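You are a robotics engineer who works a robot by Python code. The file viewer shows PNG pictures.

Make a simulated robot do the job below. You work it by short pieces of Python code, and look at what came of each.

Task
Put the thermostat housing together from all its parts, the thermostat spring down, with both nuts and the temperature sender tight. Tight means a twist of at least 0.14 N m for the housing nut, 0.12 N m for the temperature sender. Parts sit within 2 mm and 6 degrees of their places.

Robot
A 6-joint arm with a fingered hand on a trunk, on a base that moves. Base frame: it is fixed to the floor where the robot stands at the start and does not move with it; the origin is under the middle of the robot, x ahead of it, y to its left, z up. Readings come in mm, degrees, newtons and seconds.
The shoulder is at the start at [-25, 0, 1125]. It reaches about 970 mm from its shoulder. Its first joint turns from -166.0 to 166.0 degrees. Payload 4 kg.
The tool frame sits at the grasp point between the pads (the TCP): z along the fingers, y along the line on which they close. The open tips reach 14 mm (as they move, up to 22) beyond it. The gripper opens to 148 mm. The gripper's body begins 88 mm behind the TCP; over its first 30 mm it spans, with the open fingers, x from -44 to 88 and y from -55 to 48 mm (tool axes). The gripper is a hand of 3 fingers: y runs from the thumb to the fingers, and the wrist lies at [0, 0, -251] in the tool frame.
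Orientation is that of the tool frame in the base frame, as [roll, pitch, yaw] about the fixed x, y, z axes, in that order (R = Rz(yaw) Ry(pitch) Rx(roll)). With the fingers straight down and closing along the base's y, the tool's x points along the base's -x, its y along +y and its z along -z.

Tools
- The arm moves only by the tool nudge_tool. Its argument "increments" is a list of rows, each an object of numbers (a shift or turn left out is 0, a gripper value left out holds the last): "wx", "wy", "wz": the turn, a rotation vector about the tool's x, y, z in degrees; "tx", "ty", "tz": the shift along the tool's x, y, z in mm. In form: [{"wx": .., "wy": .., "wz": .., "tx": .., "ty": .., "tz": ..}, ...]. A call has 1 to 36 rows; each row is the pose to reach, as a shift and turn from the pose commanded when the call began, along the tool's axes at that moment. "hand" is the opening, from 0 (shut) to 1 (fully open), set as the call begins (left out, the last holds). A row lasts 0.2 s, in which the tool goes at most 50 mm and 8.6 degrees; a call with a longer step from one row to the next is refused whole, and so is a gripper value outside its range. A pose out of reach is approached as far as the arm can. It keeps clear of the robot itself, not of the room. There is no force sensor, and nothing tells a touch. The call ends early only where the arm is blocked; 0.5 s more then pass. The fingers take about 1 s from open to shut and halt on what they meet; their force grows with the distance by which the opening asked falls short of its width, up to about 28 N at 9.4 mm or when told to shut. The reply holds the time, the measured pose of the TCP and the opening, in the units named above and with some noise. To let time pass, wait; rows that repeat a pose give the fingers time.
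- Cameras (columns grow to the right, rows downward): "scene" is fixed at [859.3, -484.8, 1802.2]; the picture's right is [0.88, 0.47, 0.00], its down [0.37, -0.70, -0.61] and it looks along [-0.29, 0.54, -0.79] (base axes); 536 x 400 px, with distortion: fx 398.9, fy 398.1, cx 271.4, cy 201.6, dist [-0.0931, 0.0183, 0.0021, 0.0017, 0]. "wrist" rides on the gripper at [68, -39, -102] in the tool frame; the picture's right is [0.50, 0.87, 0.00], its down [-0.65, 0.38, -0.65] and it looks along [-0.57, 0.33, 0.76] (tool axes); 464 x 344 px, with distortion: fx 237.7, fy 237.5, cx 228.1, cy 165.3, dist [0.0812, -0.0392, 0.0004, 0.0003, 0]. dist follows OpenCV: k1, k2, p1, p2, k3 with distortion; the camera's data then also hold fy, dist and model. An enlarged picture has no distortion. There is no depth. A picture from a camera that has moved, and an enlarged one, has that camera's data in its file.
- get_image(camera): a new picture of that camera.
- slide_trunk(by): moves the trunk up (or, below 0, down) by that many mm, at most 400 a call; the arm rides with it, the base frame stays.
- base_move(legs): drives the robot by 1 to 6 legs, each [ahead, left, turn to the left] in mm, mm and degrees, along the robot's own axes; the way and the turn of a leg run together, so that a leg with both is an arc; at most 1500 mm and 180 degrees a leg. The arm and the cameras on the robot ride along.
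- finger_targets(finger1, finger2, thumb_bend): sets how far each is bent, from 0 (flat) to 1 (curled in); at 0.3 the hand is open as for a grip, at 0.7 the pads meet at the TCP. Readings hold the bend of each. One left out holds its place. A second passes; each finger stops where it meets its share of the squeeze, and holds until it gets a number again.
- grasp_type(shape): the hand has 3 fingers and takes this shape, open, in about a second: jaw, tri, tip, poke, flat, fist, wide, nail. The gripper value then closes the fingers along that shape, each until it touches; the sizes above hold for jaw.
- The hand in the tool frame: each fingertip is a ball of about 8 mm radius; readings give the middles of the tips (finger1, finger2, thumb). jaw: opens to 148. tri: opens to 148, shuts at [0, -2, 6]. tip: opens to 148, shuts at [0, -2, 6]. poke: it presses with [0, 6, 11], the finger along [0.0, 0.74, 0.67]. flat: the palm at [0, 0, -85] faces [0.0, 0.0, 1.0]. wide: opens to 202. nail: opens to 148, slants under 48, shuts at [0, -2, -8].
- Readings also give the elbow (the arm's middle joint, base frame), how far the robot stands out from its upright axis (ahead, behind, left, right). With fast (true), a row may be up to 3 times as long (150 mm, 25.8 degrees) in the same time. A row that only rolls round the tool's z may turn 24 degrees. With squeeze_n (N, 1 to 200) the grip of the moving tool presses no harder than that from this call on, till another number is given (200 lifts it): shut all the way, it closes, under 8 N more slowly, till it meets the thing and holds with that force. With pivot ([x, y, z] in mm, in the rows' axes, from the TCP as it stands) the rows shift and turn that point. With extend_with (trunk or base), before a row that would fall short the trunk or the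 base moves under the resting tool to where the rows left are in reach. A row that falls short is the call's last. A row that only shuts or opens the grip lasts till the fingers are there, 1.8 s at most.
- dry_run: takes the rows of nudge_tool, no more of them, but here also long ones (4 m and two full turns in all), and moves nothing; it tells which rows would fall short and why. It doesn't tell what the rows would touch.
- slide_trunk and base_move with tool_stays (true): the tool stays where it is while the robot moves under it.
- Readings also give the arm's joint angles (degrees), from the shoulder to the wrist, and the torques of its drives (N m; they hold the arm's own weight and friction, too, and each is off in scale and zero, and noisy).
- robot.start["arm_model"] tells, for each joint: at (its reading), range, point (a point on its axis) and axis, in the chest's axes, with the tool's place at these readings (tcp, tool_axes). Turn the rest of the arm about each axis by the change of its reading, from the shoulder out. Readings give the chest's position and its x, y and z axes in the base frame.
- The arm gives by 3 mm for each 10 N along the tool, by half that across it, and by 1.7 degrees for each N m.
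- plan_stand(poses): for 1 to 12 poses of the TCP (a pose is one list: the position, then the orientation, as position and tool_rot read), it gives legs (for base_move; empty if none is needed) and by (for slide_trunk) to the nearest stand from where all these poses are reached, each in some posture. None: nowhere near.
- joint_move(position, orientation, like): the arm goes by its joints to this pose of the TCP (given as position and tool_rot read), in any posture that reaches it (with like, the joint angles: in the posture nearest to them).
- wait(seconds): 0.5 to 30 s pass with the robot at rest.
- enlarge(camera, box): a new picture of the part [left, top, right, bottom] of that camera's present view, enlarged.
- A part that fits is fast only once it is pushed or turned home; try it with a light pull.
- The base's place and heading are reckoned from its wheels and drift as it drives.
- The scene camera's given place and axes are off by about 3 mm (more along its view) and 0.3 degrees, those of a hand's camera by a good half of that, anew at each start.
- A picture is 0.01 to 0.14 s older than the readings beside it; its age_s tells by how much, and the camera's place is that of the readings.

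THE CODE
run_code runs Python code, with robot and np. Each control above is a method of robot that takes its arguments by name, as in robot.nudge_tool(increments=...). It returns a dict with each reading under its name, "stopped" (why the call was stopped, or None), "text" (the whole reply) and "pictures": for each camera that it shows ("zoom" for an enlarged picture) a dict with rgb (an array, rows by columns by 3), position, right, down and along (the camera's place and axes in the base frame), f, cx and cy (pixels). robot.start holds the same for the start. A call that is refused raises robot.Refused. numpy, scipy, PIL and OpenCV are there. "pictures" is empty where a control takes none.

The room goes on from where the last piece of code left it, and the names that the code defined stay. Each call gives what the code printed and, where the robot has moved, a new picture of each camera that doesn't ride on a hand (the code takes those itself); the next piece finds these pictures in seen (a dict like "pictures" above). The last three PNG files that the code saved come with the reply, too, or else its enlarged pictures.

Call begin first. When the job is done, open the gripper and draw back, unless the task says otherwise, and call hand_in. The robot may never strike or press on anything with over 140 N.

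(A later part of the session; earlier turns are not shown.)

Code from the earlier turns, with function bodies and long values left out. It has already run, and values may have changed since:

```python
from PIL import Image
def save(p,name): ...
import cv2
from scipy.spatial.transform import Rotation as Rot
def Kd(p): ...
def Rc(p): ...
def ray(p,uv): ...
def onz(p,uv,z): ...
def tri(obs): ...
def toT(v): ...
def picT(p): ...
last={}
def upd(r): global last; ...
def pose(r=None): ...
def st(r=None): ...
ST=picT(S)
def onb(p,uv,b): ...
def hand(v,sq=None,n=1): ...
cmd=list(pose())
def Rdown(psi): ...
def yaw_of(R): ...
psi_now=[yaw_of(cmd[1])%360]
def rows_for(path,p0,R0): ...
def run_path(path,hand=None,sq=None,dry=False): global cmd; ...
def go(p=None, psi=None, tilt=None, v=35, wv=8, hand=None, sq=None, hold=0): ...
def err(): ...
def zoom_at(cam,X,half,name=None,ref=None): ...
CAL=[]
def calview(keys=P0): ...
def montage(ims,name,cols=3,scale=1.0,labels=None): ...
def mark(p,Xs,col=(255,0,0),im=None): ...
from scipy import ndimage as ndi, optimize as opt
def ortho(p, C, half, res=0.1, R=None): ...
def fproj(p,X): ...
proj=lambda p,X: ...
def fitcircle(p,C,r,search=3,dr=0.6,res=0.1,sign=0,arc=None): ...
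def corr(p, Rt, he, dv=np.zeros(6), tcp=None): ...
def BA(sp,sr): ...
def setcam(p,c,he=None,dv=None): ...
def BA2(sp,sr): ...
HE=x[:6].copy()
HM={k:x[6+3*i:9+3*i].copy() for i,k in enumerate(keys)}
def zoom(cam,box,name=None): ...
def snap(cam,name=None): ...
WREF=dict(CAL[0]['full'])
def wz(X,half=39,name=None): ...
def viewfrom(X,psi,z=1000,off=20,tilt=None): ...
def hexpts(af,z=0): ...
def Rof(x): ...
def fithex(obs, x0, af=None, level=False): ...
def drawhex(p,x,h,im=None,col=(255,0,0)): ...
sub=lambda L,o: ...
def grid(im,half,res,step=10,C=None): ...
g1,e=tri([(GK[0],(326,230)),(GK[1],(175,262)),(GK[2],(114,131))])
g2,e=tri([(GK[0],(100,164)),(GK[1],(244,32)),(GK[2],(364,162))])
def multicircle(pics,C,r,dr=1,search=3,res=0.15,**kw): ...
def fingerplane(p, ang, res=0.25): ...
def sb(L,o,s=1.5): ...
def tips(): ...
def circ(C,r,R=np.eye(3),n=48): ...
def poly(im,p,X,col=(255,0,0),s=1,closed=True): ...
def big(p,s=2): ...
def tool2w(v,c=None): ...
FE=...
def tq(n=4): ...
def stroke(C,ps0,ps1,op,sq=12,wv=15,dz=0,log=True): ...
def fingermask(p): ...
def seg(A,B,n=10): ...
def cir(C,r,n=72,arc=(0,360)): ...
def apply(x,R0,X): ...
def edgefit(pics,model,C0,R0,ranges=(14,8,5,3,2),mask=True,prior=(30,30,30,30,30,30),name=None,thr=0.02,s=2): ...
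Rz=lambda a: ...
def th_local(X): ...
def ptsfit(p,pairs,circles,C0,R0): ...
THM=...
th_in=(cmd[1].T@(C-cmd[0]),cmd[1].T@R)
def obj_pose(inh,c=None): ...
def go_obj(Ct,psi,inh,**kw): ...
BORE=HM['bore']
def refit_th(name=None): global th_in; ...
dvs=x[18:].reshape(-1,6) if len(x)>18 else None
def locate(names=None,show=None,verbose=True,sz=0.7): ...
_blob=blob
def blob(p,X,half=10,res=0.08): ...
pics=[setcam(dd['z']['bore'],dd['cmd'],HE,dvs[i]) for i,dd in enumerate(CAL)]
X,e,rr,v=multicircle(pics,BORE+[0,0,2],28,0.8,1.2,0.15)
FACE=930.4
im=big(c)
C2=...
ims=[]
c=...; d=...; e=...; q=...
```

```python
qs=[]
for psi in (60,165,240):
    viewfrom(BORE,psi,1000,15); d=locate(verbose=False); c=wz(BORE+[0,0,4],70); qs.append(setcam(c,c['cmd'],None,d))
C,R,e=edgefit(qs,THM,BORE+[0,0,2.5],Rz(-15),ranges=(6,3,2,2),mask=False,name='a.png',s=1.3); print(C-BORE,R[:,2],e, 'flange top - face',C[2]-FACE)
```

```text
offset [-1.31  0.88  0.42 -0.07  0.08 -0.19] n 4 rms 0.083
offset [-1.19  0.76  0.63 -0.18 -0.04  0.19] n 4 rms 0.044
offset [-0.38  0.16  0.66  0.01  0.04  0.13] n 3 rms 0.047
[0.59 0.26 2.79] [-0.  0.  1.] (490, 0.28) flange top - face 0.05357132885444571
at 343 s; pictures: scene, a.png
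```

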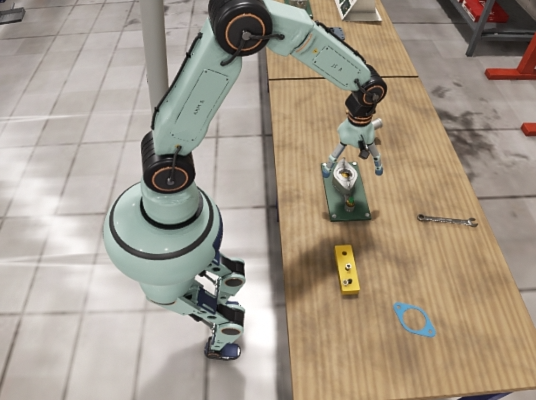

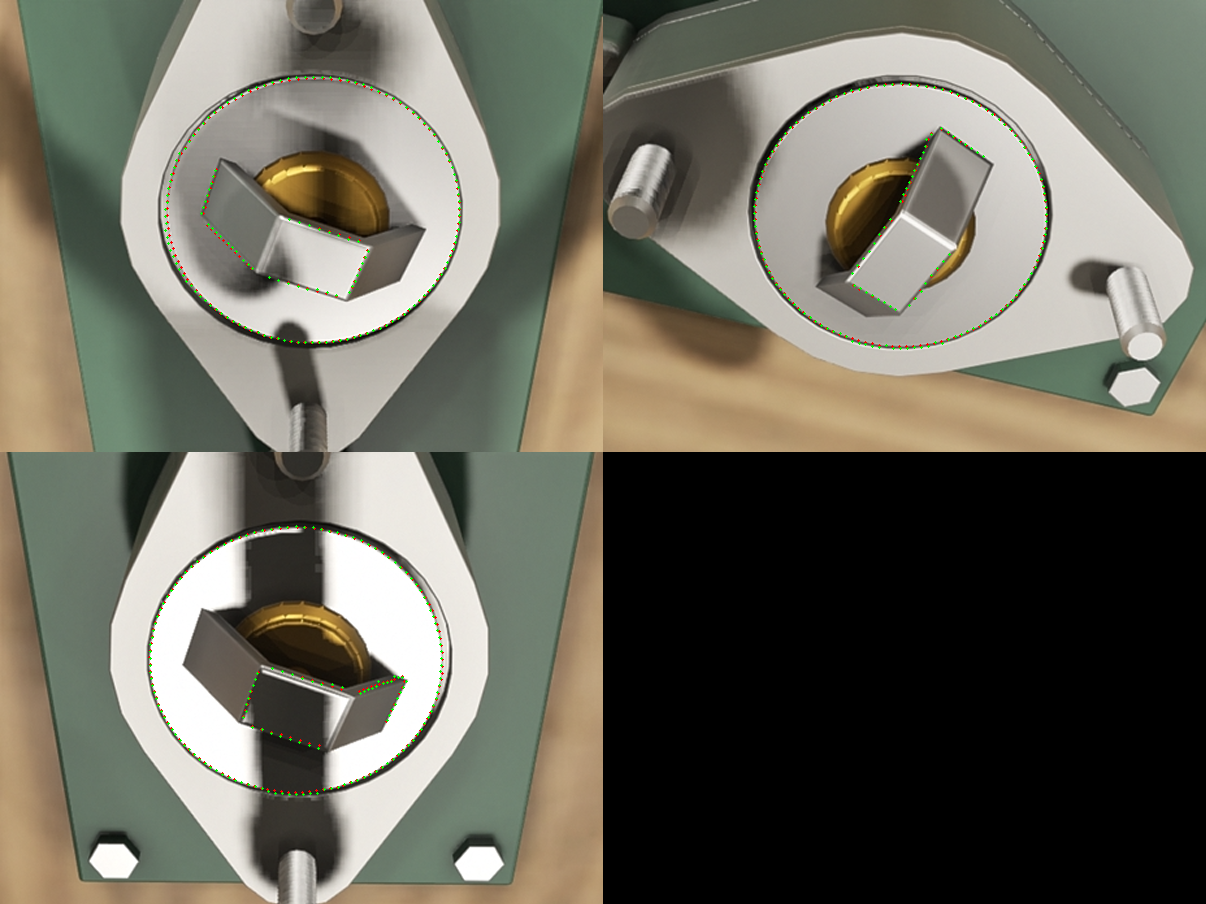

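```python
go([720,-300,1100],150)
def look_side(P,psi):
    v=P-ST['position']; v/=np.linalg.norm(v)   # tilt so tool z is perpendicular to the scene view
    h=np.array([v[0],v[1],0]); h/=np.linalg.norm(h); ang=90-np.degrees(np.arccos(-v[2]))
    ax=np.cross([0,0,-1.],-h); go(P,psi,tilt=ax*ang,v=30,wv=7,hold=1)
look_side(np.array([660,-450,1200.]),157); st()
upd(robot.grasp_type(shape='nail')); ims=[]
for v in (47,37,27,20):
    r=hand(v/148,n=4); print(r['opening'],r['bend'],r['fingertips']); ims.append(zoom_at('scene',cmd[0]+[6,0,15],45))
montage(ims,'a.png',2,1.4)
```

```text
t 347.3 pos [ 659.38 -450.58 1199.5 ] rpy [-126.4    0.3  157.3] open 147.3 jaw bend [0.3, 0.3, 0.3] q [6.3, 9.6, 0.0, 99.8, -50.8, 84.4, -60.0]
48.0 [0.61, 0.61, 0.49] [[27.2, 15.0, -8.2], [-26.2, 15.9, -8.3], [0.1, -31.4, -8.0]]
36.6 [0.65, 0.64, 0.53] [[22.0, 13.1, -7.4], [-23.8, 14.4, -8.1], [-0.4, -26.5, -8.0]]
26.8 [0.68, 0.68, 0.56] [[18.9, 11.6, -7.8], [-18.5, 11.1, -9.3], [-0.4, -21.1, -8.3]]
19.9 [0.71, 0.7, 0.58] [[15.3, 8.9, -9.1], [-16.3, 9.0, -8.4], [-0.1, -17.9, -8.1]]
at 355 s; pictures: scene, a.png
```

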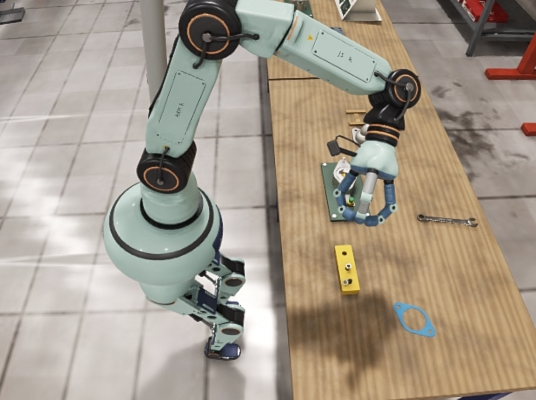

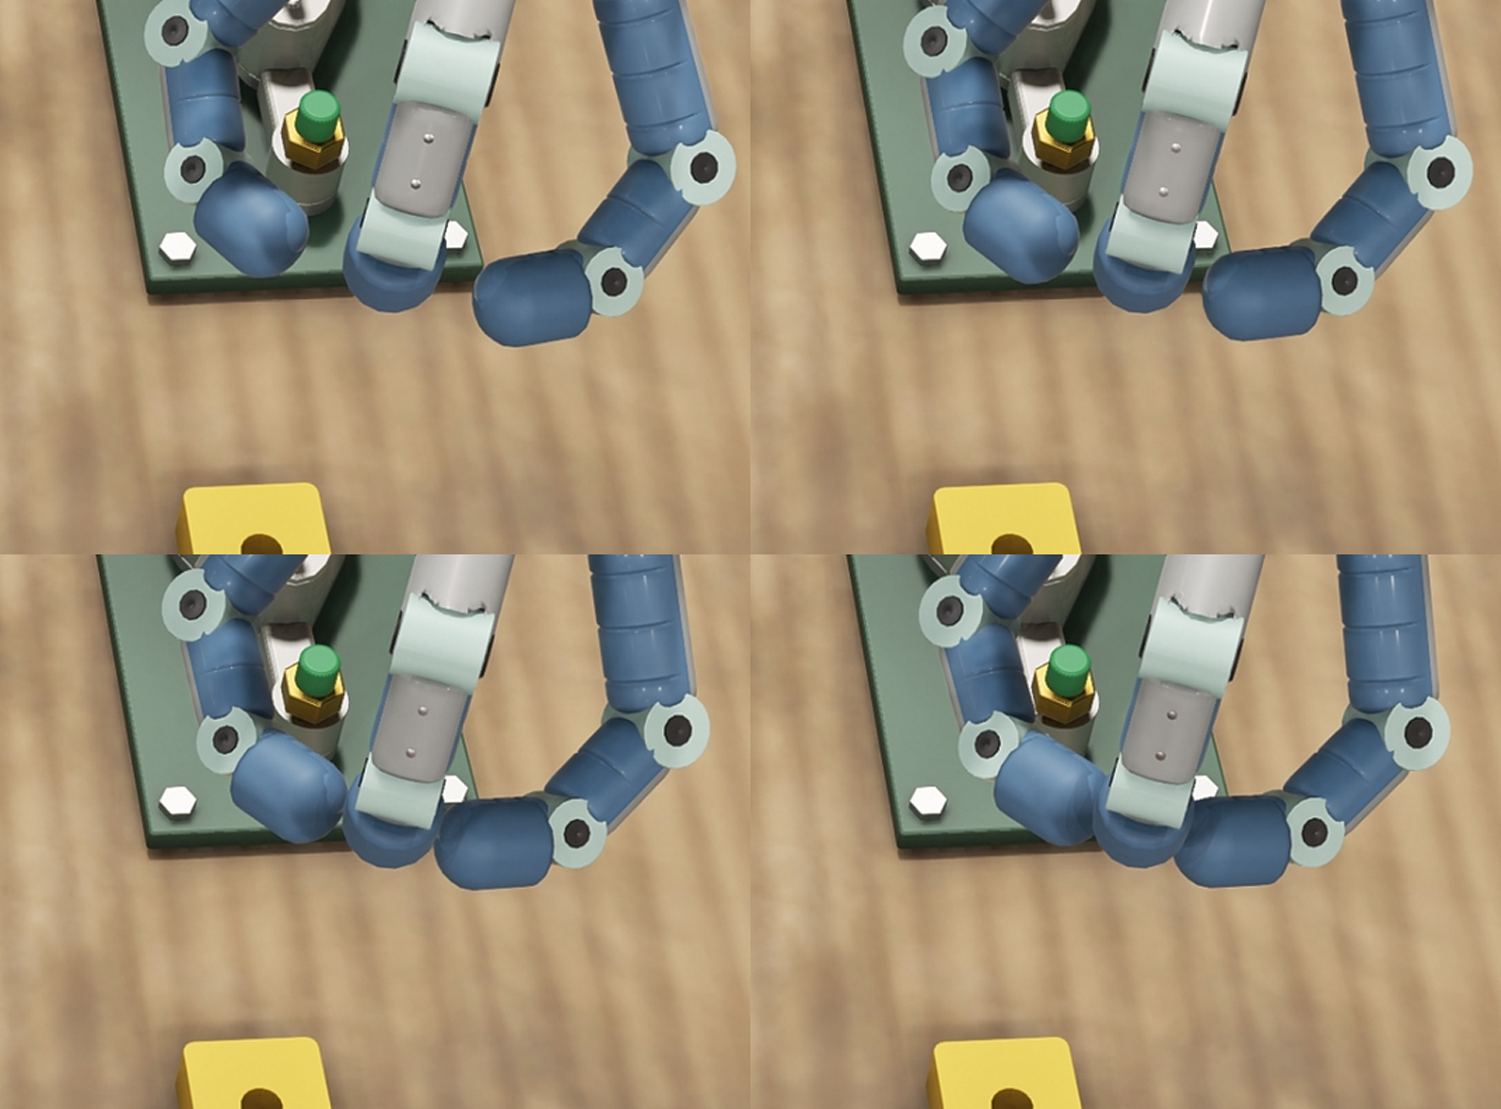

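```python
hand(39/148,n=2)
go([760,-450,1080],200,v=30,wv=7)
gu=(g1-g2); gu[2]=0; gu/=np.linalg.norm(gu); gang=np.degrees(np.arctan2(gu[1],gu[0])); print(gang)
GC=np.array([839.6,-523.1,881.3]); GP=GC-42.2*gu
go([GP[0],GP[1],960],gang-90+360,v=30); go([GP[0],GP[1],900],v=15,hold=1); st()
GKM=cir((0,0,0),28.65,100)+cir((45.2,0,0),4.72,24)+cir((-45.2,0,0),4.72,24)
f_=snap('wrist','b.png'); c=wz(GC-15*gu,130)
C,R,e=edgefit([c],GKM,GC,Rz(gang),ranges=(6,3,2,2),mask=False,name='a.png',prior=(3,3,1,.1,.1,2)); print(C,R[:,2],yaw_of(R),e,tq(3)[0])
```

```text
-47.52158681734318
t 361.7 pos [ 810.34 -494.59  899.  ] rpy [ 179.9    0.  -137.3] open 37.0 nail bend [0.64, 0.64, 0.52] q [26.9, 44.7, 0.0, 75.6, 4.2, 53.0, -163.8]
[ 839.3  -522.2   882.74] [0. 0. 1.] -47.67690008611091 (127, 0.24) [  0.2  -22.65   1.1   -6.5   -0.2    0.02  -0.05]
at 363 s; pictures: scene, b.png, a.png
```

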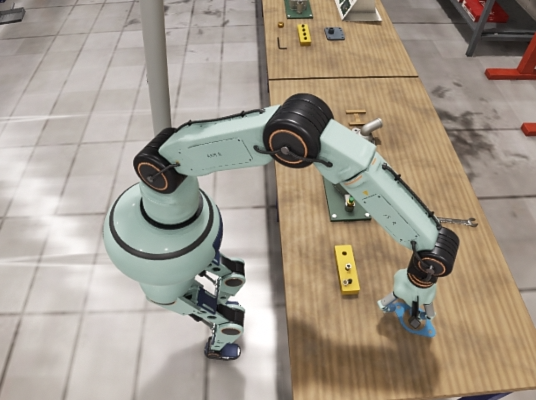

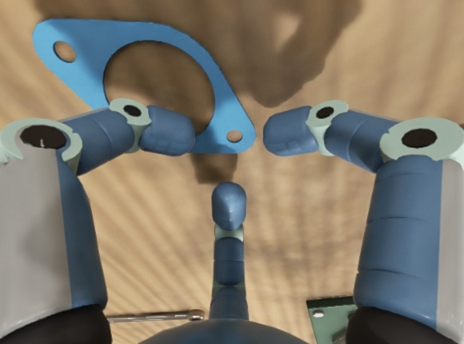

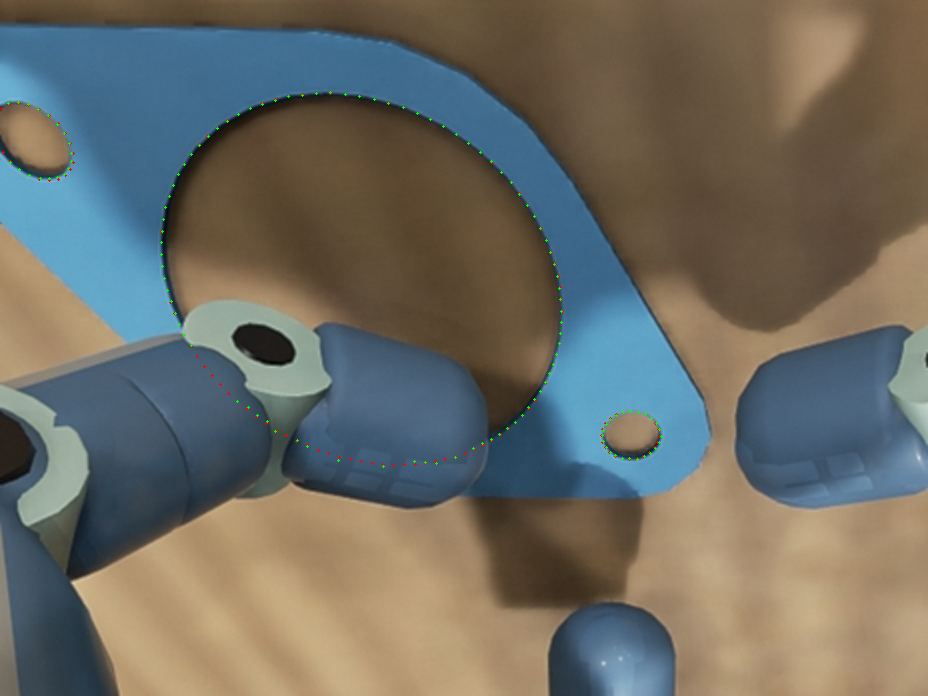

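```python
for uv in [(530,125),(580,200),(704,400),(710,440),(698,470),(670,492),(470,497),(650,496),(400,42),(470,75),(335,32),(30,26)]:
    print(R.T@(onz(c,(np.array(uv)+.5)/2-.5,C[2])-C))
GC2=C.copy(); GP=GC2-42.2*gu
hand(40/148,n=1)
for z in (888,885,883.5,882.5,881.5,880.5):
    go([GP[0],GP[1],z],v=4,hold=1); T=tq(2)[0]; print(z,err()[0],T,last['opening'],tips())
    if T[1]>-22.65+2.2: break
c=wz(cmd[0],60,'a.png'); s=zoom_at('scene',cmd[0]+[12,-5,0],45,'b.png')
```

```text
[ -9.54 -34.35  -0.01]
[-19.67 -29.27  -0.01]
[-51.91 -11.71  -0.01]
[-57.08  -5.88  -0.01]
[-58.8    0.19  -0.  ]
[-57.25   6.54  -0.  ]
[-27.81  24.96   0.01]
[-54.73   9.02  -0.  ]
[  8.32 -34.83  -0.01]
[ -0.5  -35.79  -0.01]
[ 15.47 -31.9   -0.01]
[ 47.28 -14.1   -0.  ]
888 [-1.4   0.78  0.  ] [  0.1  -22.71   1.17  -6.44  -0.2    0.01  -0.07] 39.3 [27.85 -7.8  28.73 -8.7  27.9  -7.6 ]
885 [-0.57  1.57  0.2 ] [  0.13 -22.59   1.32  -6.38  -0.17  -0.03  -0.07] 39.3 [27.85 -7.8  28.73 -8.7  27.9  -7.6 ]
883.5 [-0.99  1.46 -0.9 ] [  0.21 -22.76   1.15  -6.46  -0.21   0.01  -0.07] 39.3 [27.85 -7.8  28.73 -8.7  27.9  -7.6 ]
882.5 [-1.9   1.89 -1.5 ] [  0.15 -22.77   1.24  -6.29  -0.2    0.01  -0.07] 39.3 [27.85 -7.8  28.73 -8.7  27.9  -7.6 ]
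881.5 [-0.35  1.55 -0.7 ] [  0.18 -22.8    1.21  -6.34  -0.2   -0.01  -0.07] 39.3 [27.85 -7.8  28.73 -8.7  27.9  -7.6 ]
880.5 [-1.45  1.86  0.3 ] [  0.53 -22.18   1.37  -6.12  -0.23  -0.01  -0.06] 39.7 [27.85 -7.8  28.73 -8.7  27.9  -7.6 ]
at 374 s; pictures: scene, a.png, b.png
```

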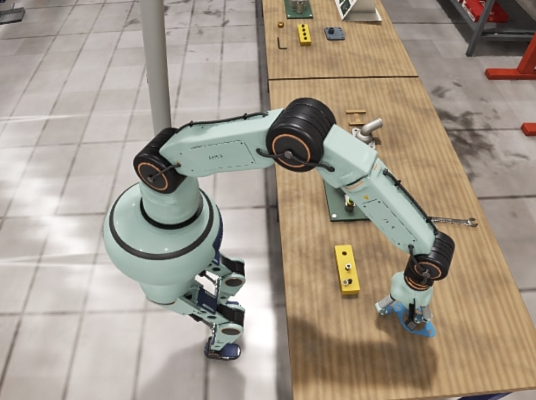

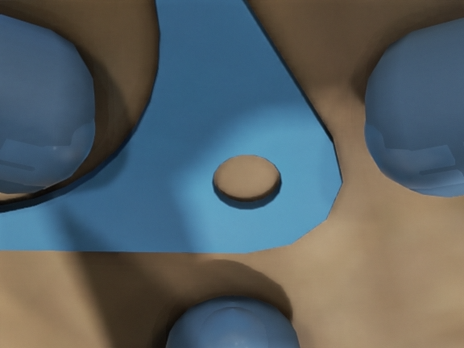

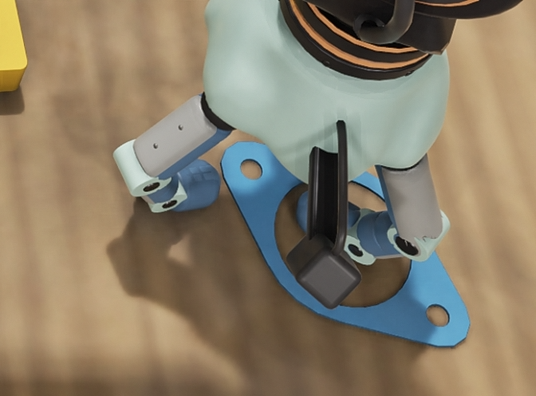

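```python
GP=GC2-43.0*gu
go([GP[0],GP[1],879.3],hold=1); print(tq(2)[0],tips())
r=hand(0,sq=5,n=3); print(r['opening'],r['bend'],r['fingertips'],tq(2)[0])
a=wz(cmd[0],70)
go(cmd[0]+[0,0,16],v=8,hold=1); print(last['opening'],last['fingertips'])
b=wz(cmd[0],70); montage([a,b],'a.png',2,1.4); s=zoom_at('scene',cmd[0]+[12,-5,0],45,'b.png'); snap('wrist','c.png')
```

```text
[ -0.13 -20.63   1.1   -5.75  -0.21   0.1   -0.04] [27.09 -8.8  28.73 -8.7  27.7  -7.8 ]
22.5 [0.7, 0.7, 0.57] [[15.6, 9.2, -7.8], [-15.8, 8.7, -7.9], [0.2, -20.3, -8.0]] [  0.28 -21.24   1.25  -6.27  -0.16  -0.2   -0.06]
23.2 [[15.6, 9.2, -7.8], [-15.8, 8.7, -7.9], [0.2, -20.3, -8.0]]
at 378 s; pictures: scene, a.png, b.png, c.png
```

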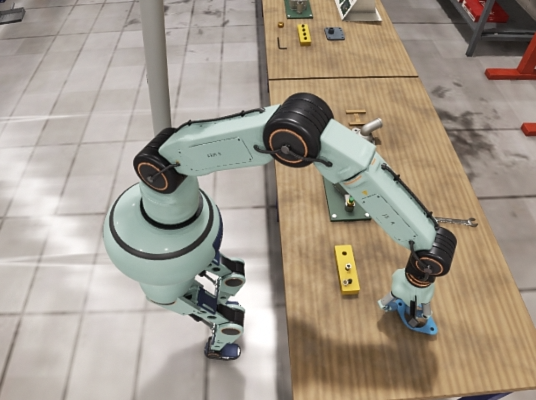

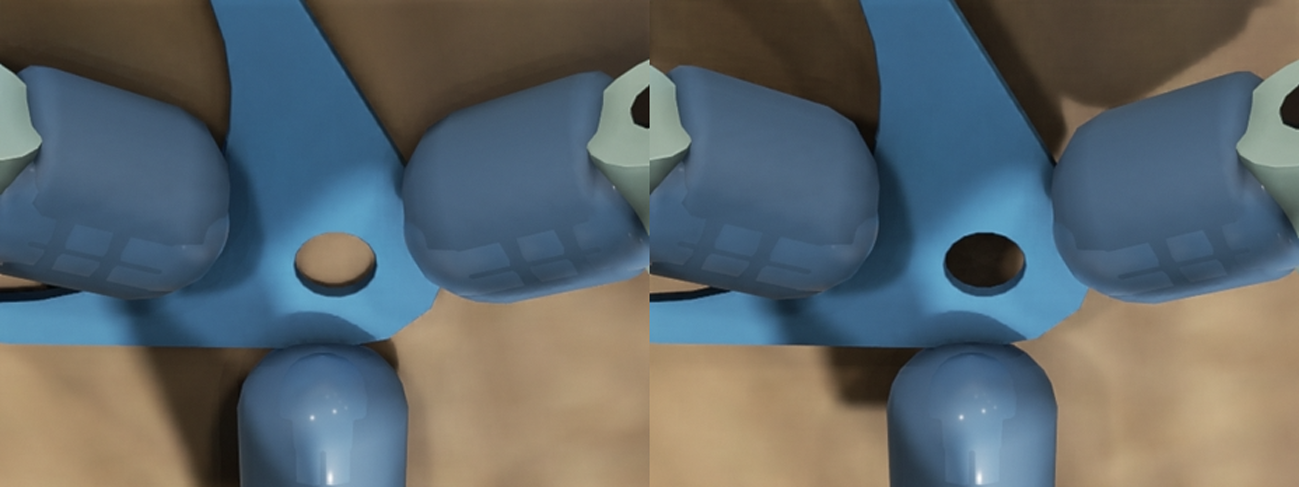

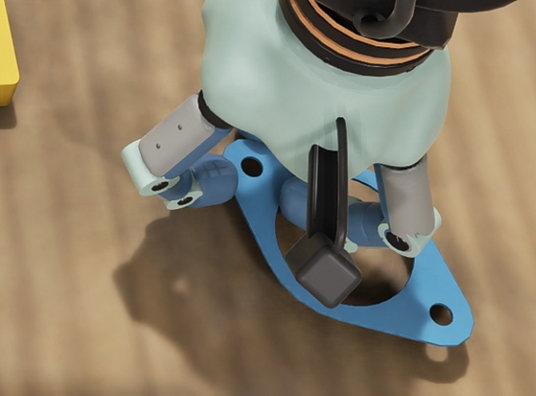

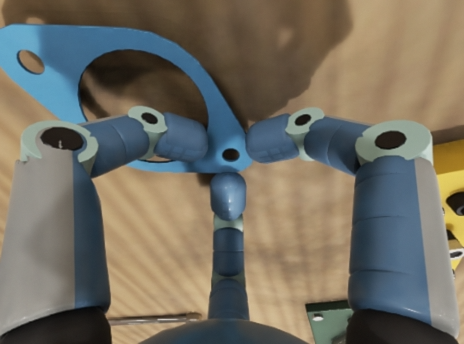

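```python
go(cmd[0]+[0,0,50],v=8,hold=1)
Cg=tool2w([0,-43,-3]); Rg=Rz(gang)
c=wz(Cg-10*gu,150)
f_=snap('wrist')
Cg,Rg,e=ptsfit(f_,[((45.2,0,0),(30.5,62)),((-45.2,0,0),(231,155.5))],[((0,0,0),28.65,[(80,85),(90,62),(130,50),(170,62),(197,90),(206,120),(150,162)])],Cg,Rg); print(Cg-cmd[0],Rg[:,2],e)
GKM=cir((0,0,0),28.65,100)+cir((45.2,0,0),4.72,24)+cir((-45.2,0,0),4.72,24)
for sx in (1,-1):
    for sy in (1,-1): GKM+=seg((sx*19.67,sy*29.27,0),(sx*51.9,sy*11.7,0),10)
def gmask(p):
    m=fingermask(p)&False; P,R=p['cmd']; im=np.zeros(p['rgb'].shape[:2],np.uint8)
    for t in last['fingertips']:
        t=np.array(t); u=np.r_[t[:2]/np.linalg.norm(t[:2]),0]
        for A,B,r_ in [(t,t+u*20+[0,0,-8],11.5),(t+u*20+[0,0,-8],t+u*38+[0,0,-36],12),(t+u*38+[0,0,-36],u*36+[0,0,-85],13)]:
            for s_ in np.linspace(0,1,8):
                X=P+R@(A+(B-A)*s_); q=proj(p,X)[0]; dd=(Rc(p)@(X-p['position']))[2]
                if dd>15 and np.abs(q).max()<5000: cv2.circle(im,(int(q[0]),int(q[1])),int(r_*p['f']/dd),1,-1)
    return im>0
def fit_gasket(C,R,name=None,ranges=(10,5,3,2)):
    pics=[wz(C+R@[-10,0,0],150),wz(C+R@[45.2,0,0],60),wz(C+R@[-45.2,0,0],60)]
    C,R,e=edgefit(pics,GKM,C,R,ranges=ranges,mask=gmask,name=name,s=1.5)
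    print('gasket',C,'n',R[:,2],'yaw',round(yaw_of(R),2),e); return C,R
Cg,Rg=fit_gasket(Cg,Rg,'a.png')
g_in=(cmd[1].T@(Cg-cmd[0]),cmd[1].T@Rg); print(g_in)
```

```text
[ 30.06 -32.67   3.01] [0.04 0.01 1.  ] 0.9541583689060446
gasket [ 839.72 -522.79  947.73] n [0.01 0.01 1.  ] yaw -48.17 (218, 0.42)
(array([  0.08, -43.72,  -2.43]), array([[ 0.01, -1.  , -0.01],
       [-1.  , -0.01, -0.  ],
       [ 0.  ,  0.01, -1.  ]]))
at 380 s; pictures: scene, a.png
```

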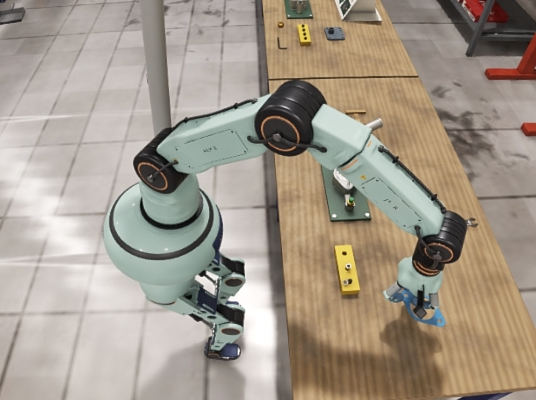

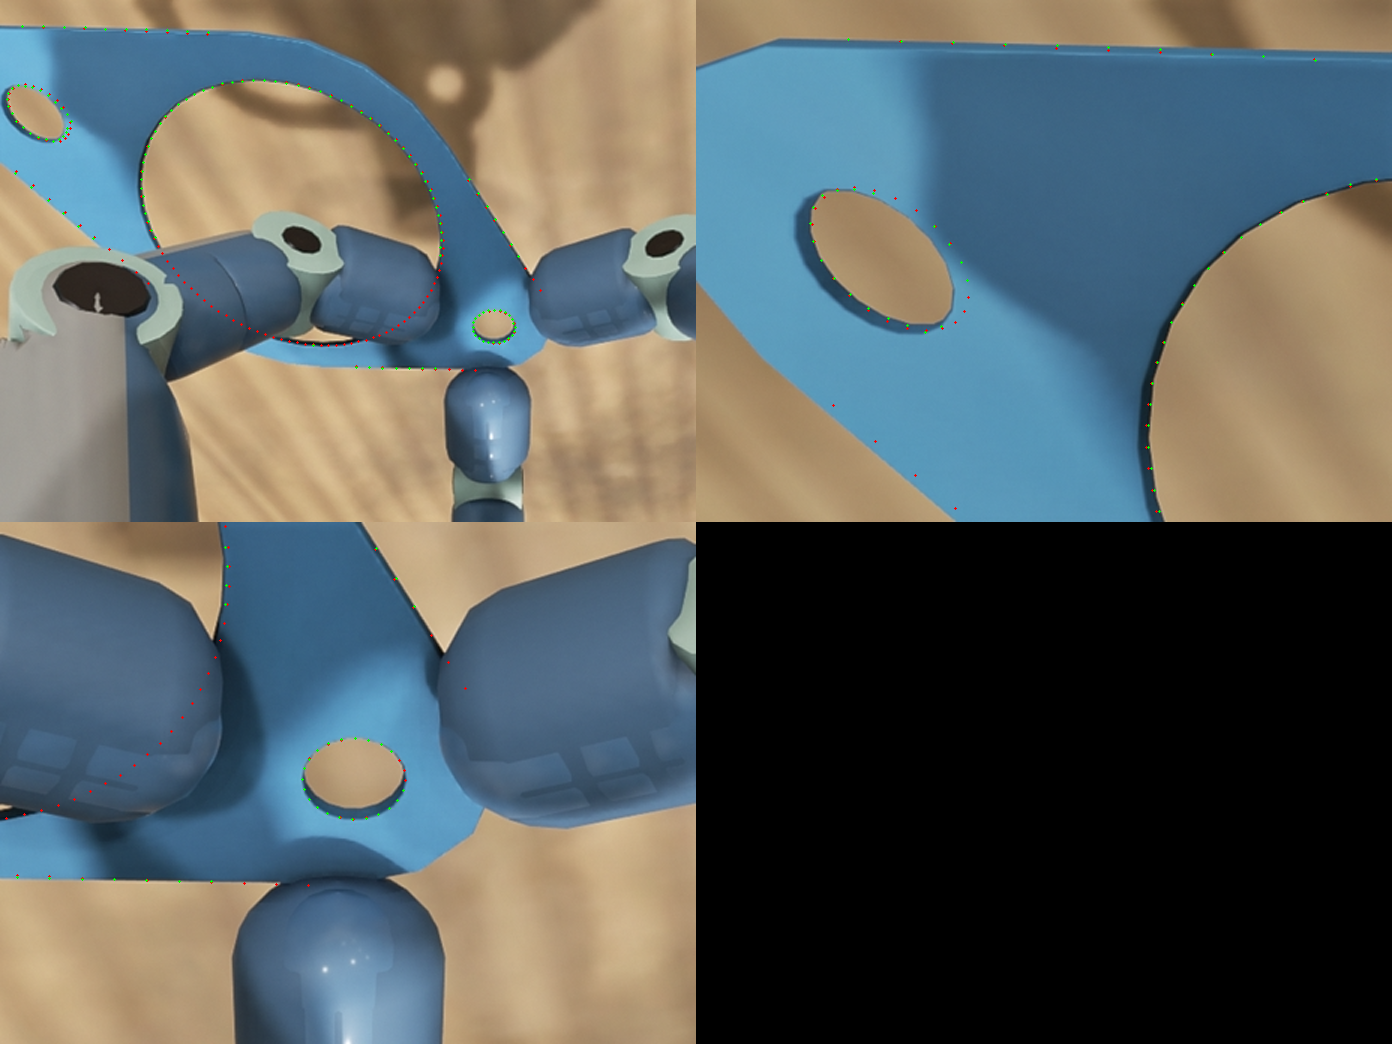

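```python
def plate_model(C,R,cam,t,holes,edges):
    cl=R.T@(cam-C); M=[]
    for c0,r_,n in holes:
        for X,T in cir(c0,r_,n):
            nn=-(X-np.array(c0))/r_; M.append((X-[0,0,t] if nn@(cl-X)>0 else X,T))
    for A,B in edges:
        for X,T in seg(A,B,10):
            nn=np.array([T[1],-T[0],0]); nn=nn if nn@X>0 else -nn; M.append((X-[0,0,t] if nn@(cl-X)>0 else X,T))
    return M
GE=[((sx*19.67,sy*29.27,0),(sx*51.9,sy*11.7,0)) for sx in(1,-1) for sy in(1,-1)]
def blue(p):
    im=p['rgb'].astype(np.float32); v=np.clip((im[...,2]-im[...,0])/(im[...,2]+im[...,0]+10),-0.05,0.25); q=dict(p)
    q['rgb']=np.repeat(((v+0.05)/0.3*120+100).astype(np.uint8)[...,None],3,2); return q
def fit_gasket(C,R,name=None,ranges=(8,5,3,2),edges=True):
    pics=[wz(C+R@[-10,0,0],150),wz(C+R@[45.2,0,0],60),wz(C+R@[-45.2,0,0],60)]
    M=plate_model(C,R,pics[0]['position'],1.5,[((0,0,0),28.6,100),((45.2,0,0),4.7,30),((-45.2,0,0),4.7,30)],[])
    C,R,e=edgefit([blue(p) for p in pics],M,C,R,ranges=ranges,mask=gmask,name=name,s=1.5)
    print('gasket',C,'n',R[:,2],'tilt',round(np.degrees(np.arccos(R[2,2])),2),'yaw',round(yaw_of(R),2),e); return C,R
Cg,Rg=fit_gasket(Cg,Rg,'a.png')
g_in=(cmd[1].T@(Cg-cmd[0]),cmd[1].T@Rg); print(g_in[0])
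HC=(HM['studR']+HM['studL'])/2; hang=np.degrees(np.arctan2(*(HM['studR']-HM['studL'])[[1,0]])); print(HC,hang)
def go_obj2(Ct,yaw,inh,**kw):
    Rt=Rz(yaw)@inh[1].T; y=yaw_of(Rt); y+=360*round((psi_now[0]-y)/360)
    if 'psi' in kw: y+=360*round((kw.pop('psi')-y)/360)
    tl=Rot.from_matrix(Rt@Rdown(y).T).as_rotvec(degrees=True)
    return go(np.array(Ct,float)-Rt@inh[0],y,tilt=tl,**kw)
go(cmd[0]+[0,0,45],v=12)
go_obj2([HC[0],HC[1],990],hang,g_in,v=18,wv=4)
go_obj2([HC[0],HC[1],962],hang,g_in,v=8,hold=1); st()
Cg,Rg=fit_gasket(*obj_pose(g_in)); d=locate(show='b.png'); snap('wrist','c.png')
```

```text
gasket [ 839.67 -523.06  948.63] n [0.   0.01 1.  ] tilt 0.79 yaw -48.11 (189, 0.25)
[  0.3  -43.89  -3.33]
[737.88 -93.17 952.29] -90.33400978669543
t 388.0 pos [734.26 -48.05 958.2 ] rpy [ 179.1    0.6 -179.6] open 22.7 nail bend [0.7, 0.7, 0.56] q [-20.3, 22.5, 0.0, 106.2, -3.0, 43.3, -70.2]
gasket [738.18 -93.4  961.24] n [ 0.02 -0.    1.  ] tilt 0.99 yaw -90.53 (201, 0.41)
   bNL [ 1.06 -1.84  0.  ] 103.74 False
   bFL [ 0.56 -1.98  0.  ] -95.75 False
no landmarks
at 388 s; pictures: scene, a.png, b.png, c.png
```

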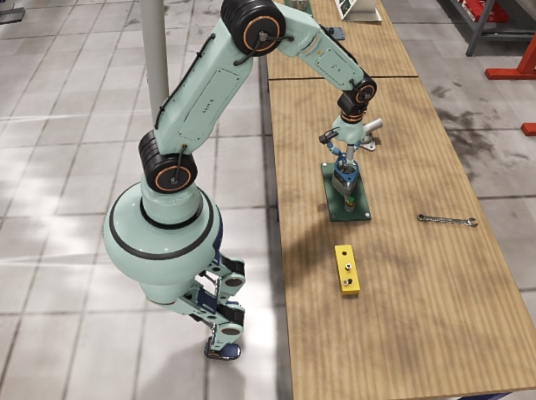

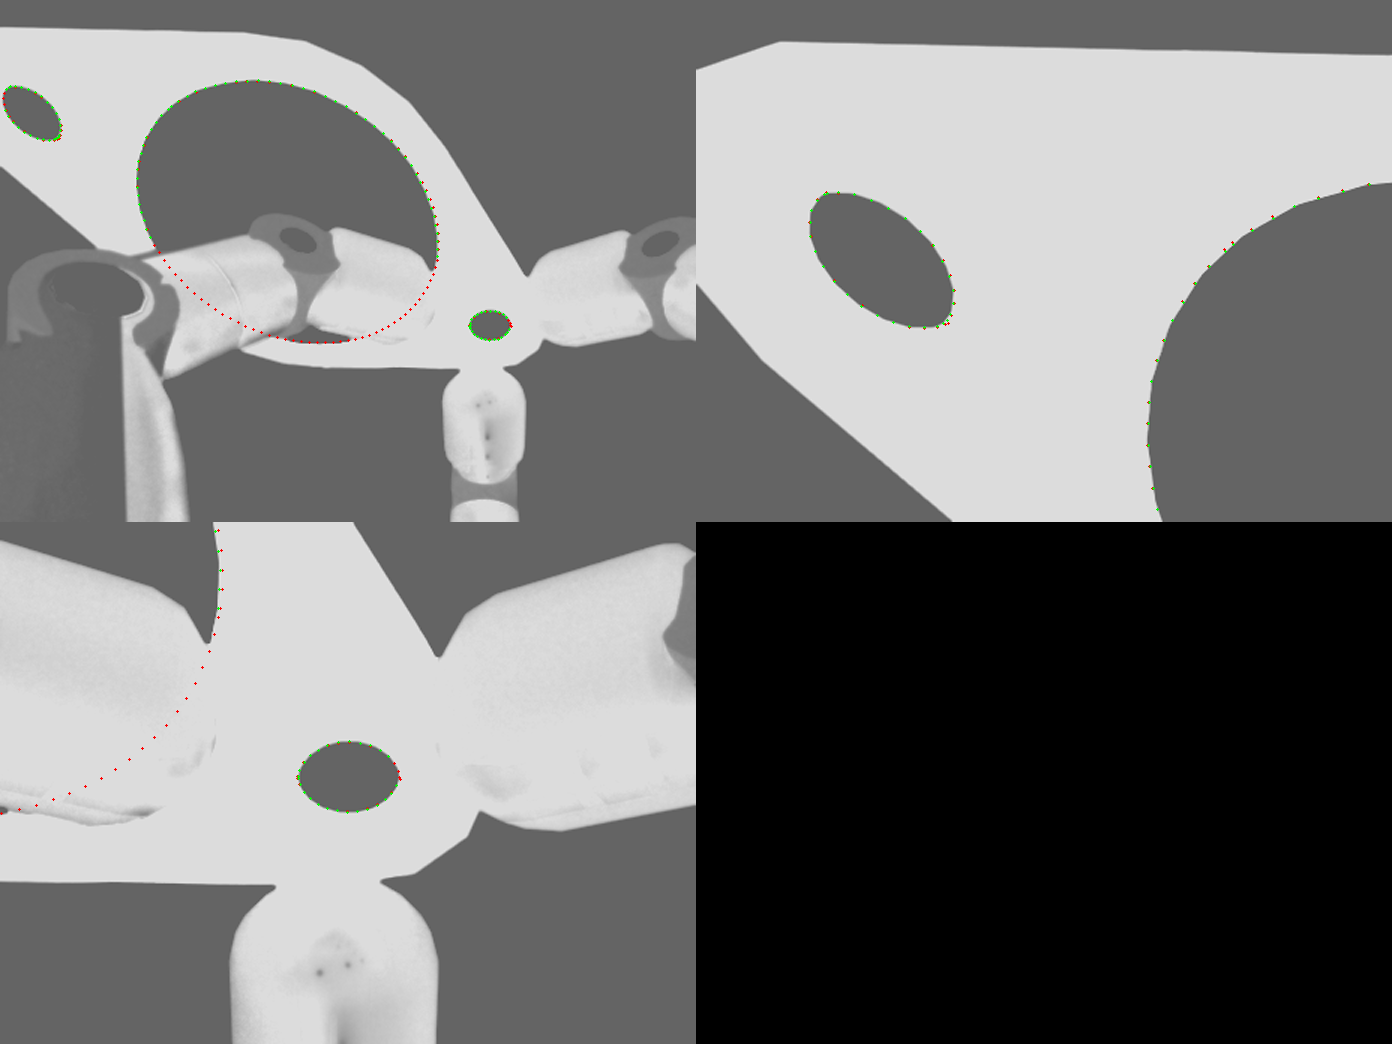

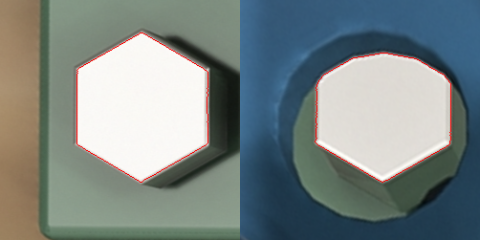

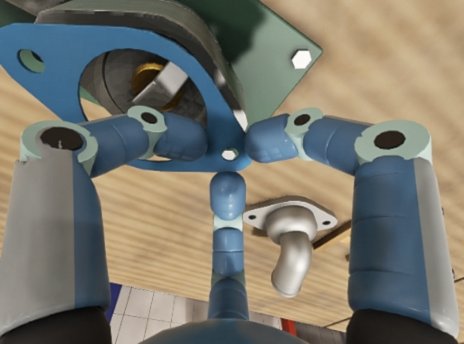

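```python
import inspect
def locate(names=None,show=None,verbose=True,sz=0.7,smin=0.195,usemask=True):
    names=names or ['studR','studL','bNR','bFR','bNL','bFL']
    obs=[];vs=[]; ref=setcam(WREF,(cmd[0],cmd[1])); fm=gmask(ref)
    for k in names:
        X=HM[k]
        if (Rc(ref)@(X-ref['position']))[2]<30: continue
        u,v=proj(ref,X)[0]
        if not(8<u<456 and 8<v<336): continue
        if usemask and k in FE and fm[int(v),int(u)]: continue
        if k in FE:
            _,r,dr,res=FE[k]; p=wz(X,39 if r<15 else 70); Y,rr,s,vv=fitcircle(p,X,r,2.5,dr,res); ok=s>smin
        else:
            p=wz(X,39); Y,s,vv=blob(p,X); ok=abs(s-108.5)<7
        if verbose: print('  ',k,Y-X,round(s,2),ok)
        vs.append(cv2.resize(vv,(300,300)))
        if ok: obs.append((p,X,proj(p,Y)[0]))
    if show and vs: montage(vs,show,len(vs))
    if not obs: print('no landmarks'); return None
    c=(cmd[0].copy(),cmd[1].copy())
    def f(d):
        res=[]
        for p,X,uv in obs:
            q=setcam(p,c,None,d); res+=list((proj(q,X)[0]-uv)/p['f']*np.linalg.norm(X-p['position'])/0.1)
        return np.r_[res,d[:2]/1.0,d[2]/sz,d[3:]/0.1]
    o=opt.least_squares(f,np.zeros(6),loss='cauchy',f_scale=2.5)
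    print('offset',o.x,'n',len(obs),'rms',round(np.sqrt(np.mean(o.fun[:-6]**2))*0.1,3))
    return o.x
def truept(X,d): return cmd[0]+d[:3]+Rot.from_rotvec(d[3:],degrees=True).apply(np.array(X)-cmd[0])
print(err())
GO=np.array([0.7,-1.5,0])
go_obj2(GO+[HC[0],HC[1],956.3],hang,g_in,v=4,hold=1)
Cg,Rg=fit_gasket(*obj_pose(g_in)); d=locate(show='b.png')
for sx,k in((1,'studR'),(-1,'studL')): print(k,'hole - stud',truept(Cg+Rg@[45.2*sx,0,0],d)-HM[k])
montage([wz(HM['studR'],39),wz(HM['studL'],39)],'a.png',2,1.4)
```

```text
(array([-3.76,  1.21, -0.84]), array([0.43, 0.03, 0.15]))
gasket [738.86 -94.87 955.58] n [ 0.02 -0.    1.  ] tilt 1.08 yaw -90.56 (201, 0.29)
   studR [ 1.01 -2.03  0.  ] 0.16 False
   studL [ 0.9  -1.26  0.  ] 0.31 True
   bNL [ 0.79 -1.53  0.  ] 103.89 True
   bFL [0. 0. 0.] 0 False
offset [-0.81  1.36 -0.09  0.08  0.02 -0.06] n 2 rms 0.043
studR hole - stud [-0.09 -0.34  2.95]
studL hole - stud [ 0.36 -0.36  3.3 ]
at 389 s; pictures: scene, b.png, a.png
```

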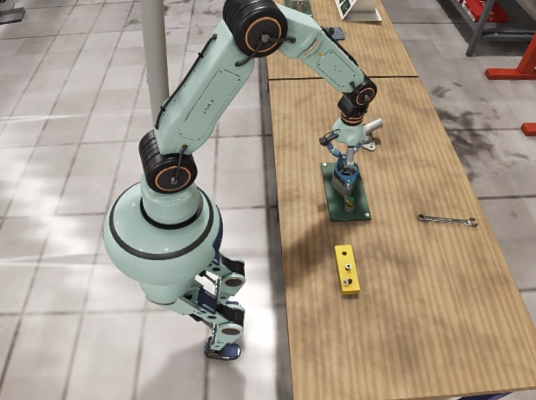

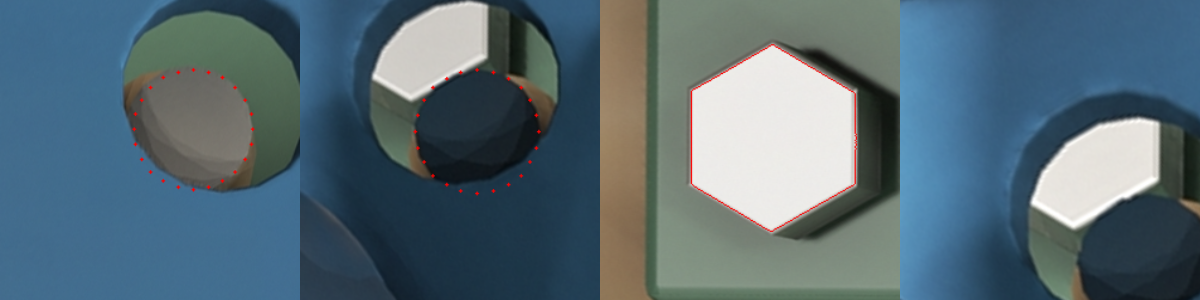

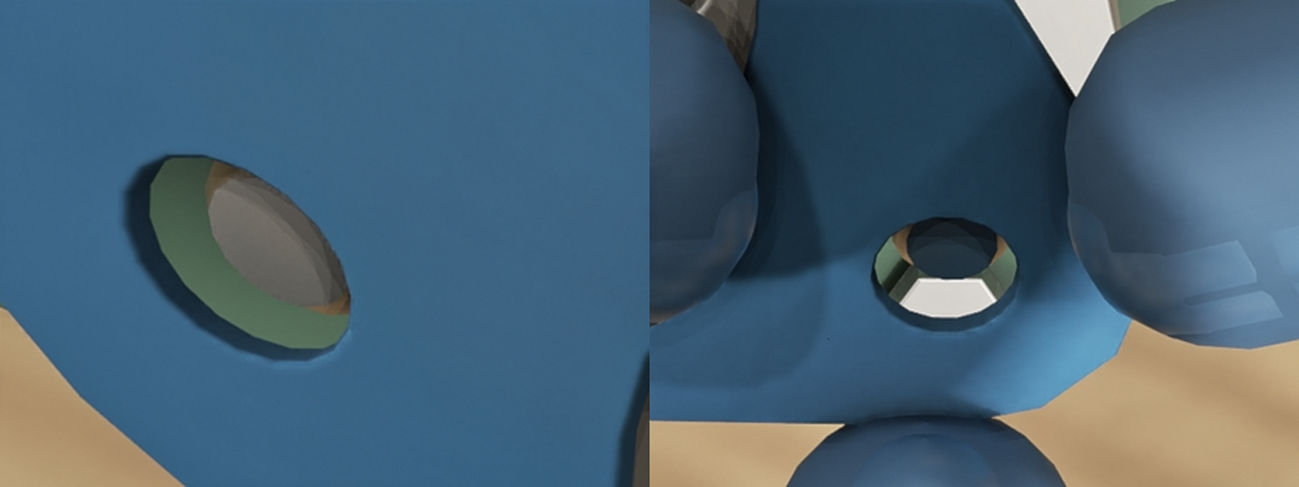

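```python
GO=np.array([0.6,-1.25,0]); ims=[]
for z in (952,949.5,946.8):
    go_obj2(GO+[HC[0],HC[1],z],hang,g_in,v=1.5,hold=1)
    Cg,Rg=fit_gasket(*obj_pose(g_in)); print(z,tq(1)[0],last['opening'])
    ims+=[wz(Cg+Rg@[45.2,0,0],39),wz(Cg+Rg@[-45.2,0,0],39)]
    if np.degrees(np.arccos(Rg[2,2]))>3: break
montage(ims,'a.png',2); s=zoom_at('scene',HC+[4,-6,-8],45,'b.png')
```

```text
gasket [738.71 -94.54 951.4 ] n [ 0.02 -0.    1.  ] tilt 1.21 yaw -90.62 (188, 0.41)
952 [ -1.96 -17.27   1.12  -5.91  -0.13   0.02  -0.08] 22.7
gasket [738.68 -94.53 948.9 ] n [ 0.02 -0.    1.  ] tilt 1.16 yaw -90.63 (174, 0.38)
949.5 [ -1.67 -17.11   1.1   -5.81  -0.18   0.05  -0.07] 22.7
gasket [738.7  -94.54 946.14] n [ 0.03 -0.    1.  ] tilt 1.46 yaw -90.66 (170, 0.38)
946.8 [ -1.71 -17.18   1.17  -5.61  -0.15   0.05  -0.07] 22.7
at 393 s; pictures: scene, a.png, b.png
```

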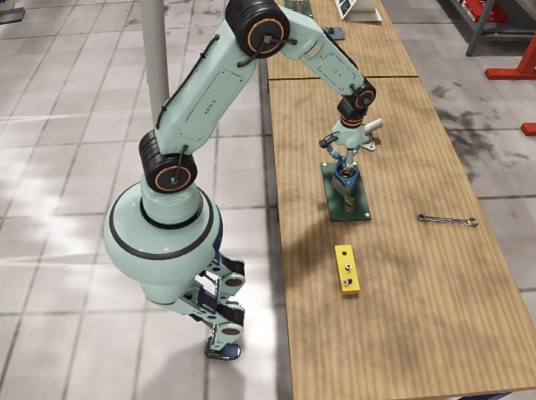

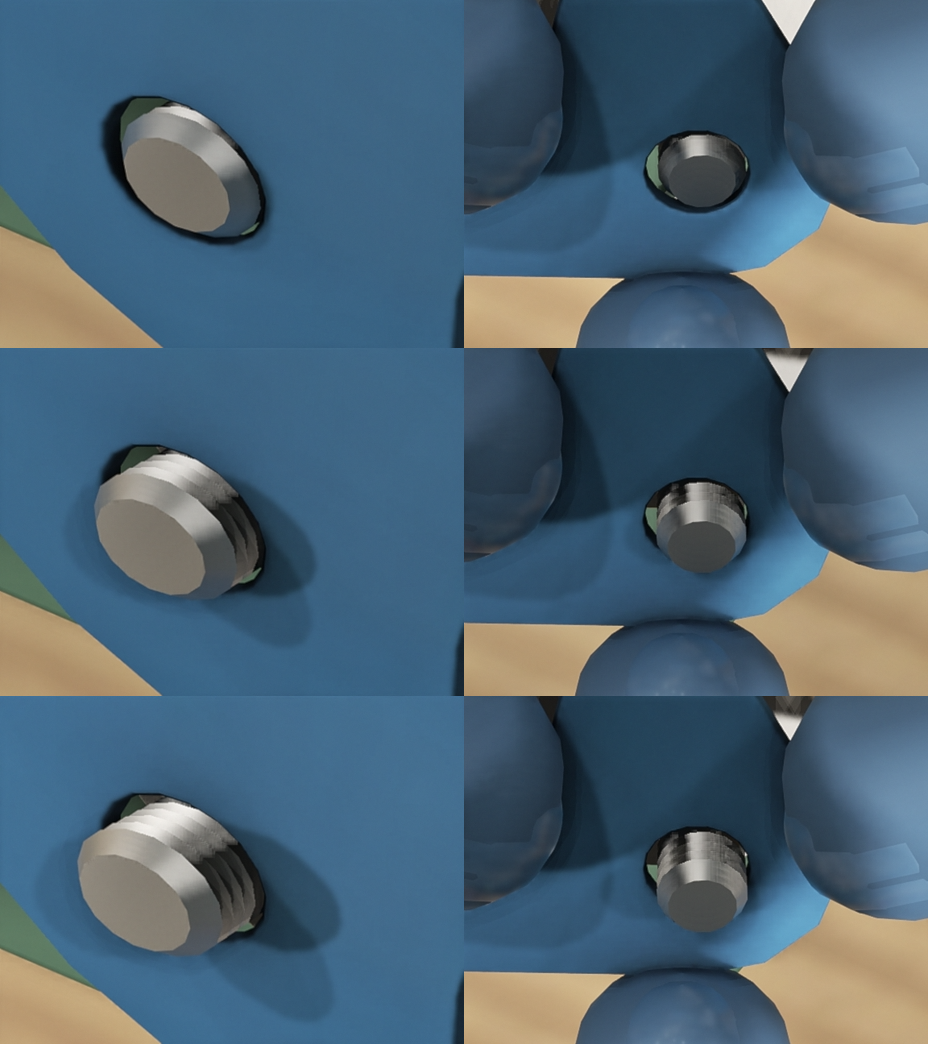

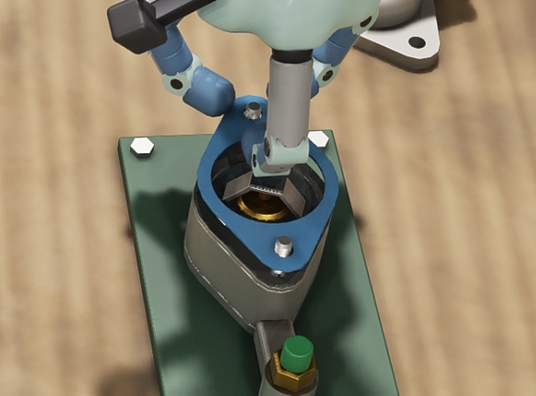

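```python
hand(38/148,n=3); print(last['opening'],tq(1)[0]); s=zoom_at('scene',HC+[4,-6,-8],45,'b.png'); snap('wrist','a.png')
```

```text
37.1 [ -1.79 -16.92   1.22  -5.57  -0.18   0.06  -0.05]
at 395 s; pictures: scene, b.png, a.png
```

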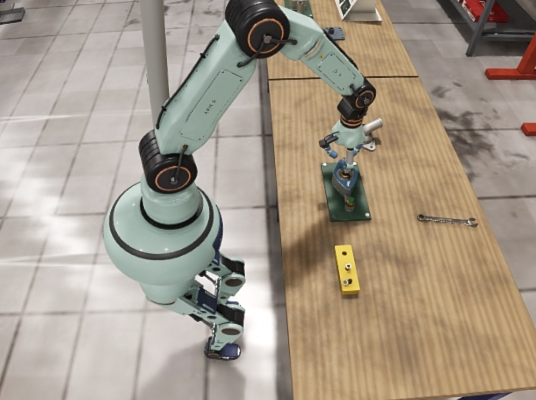

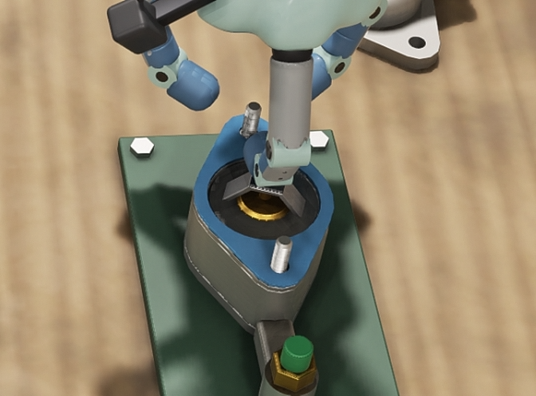

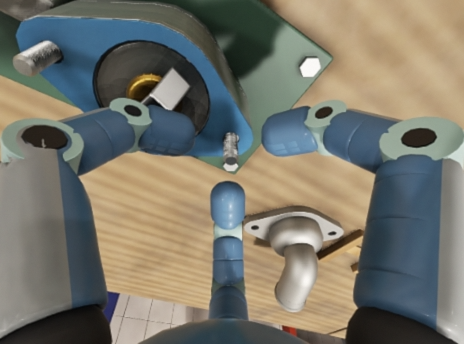

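```python
go(cmd[0]+[0,0,50],v=10); upd(robot.grasp_type(shape='jaw')); hand(1.0,sq=200)
qs=[]
for psi in (240,150,60):
    viewfrom(BORE,psi,1005,15); d=locate(verbose=False); c=wz(BORE+[0,0,4],95); qs.append(setcam(c,c['cmd'],None,d))
C,R,e=edgefit(qs,THM,BORE+[0.6,0.3,2.8],Rz(-15),ranges=(4,3,2,2),mask=False); print('thermo',C-BORE,R[:,2],e)
M=cir((0,0,0),28.6,100)
for A,B in GE: M+=seg(A,B,10)
C,R,e=edgefit([blue(q) for q in qs],M,[HC[0],HC[1],931.5],Rz(hang),ranges=(5,3,2,2),mask=False); print('gasket',C-[HC[0],HC[1],FACE],R[:,2],yaw_of(R),e)
montage(qs,'a.png',2,1.4)
```

```text
offset [-1.19 -0.05 -0.07  0.05 -0.02  0.13] n 4 rms 0.036
offset [-1.22  0.92 -0.15 -0.13  0.1  -0.02] n 6 rms 0.045
offset [-0.68  0.52  0.18 -0.03 -0.   -0.12] n 4 rms 0.022
thermo [0.44 0.21 2.87] [-0.  0.  1.] (492, 0.26)
gasket [ 0.62 -0.28  0.7 ] [ 0.02 -0.03  1.  ] -89.32339059613776 (400, 0.53)
at 405 s; pictures: scene, a.png
```

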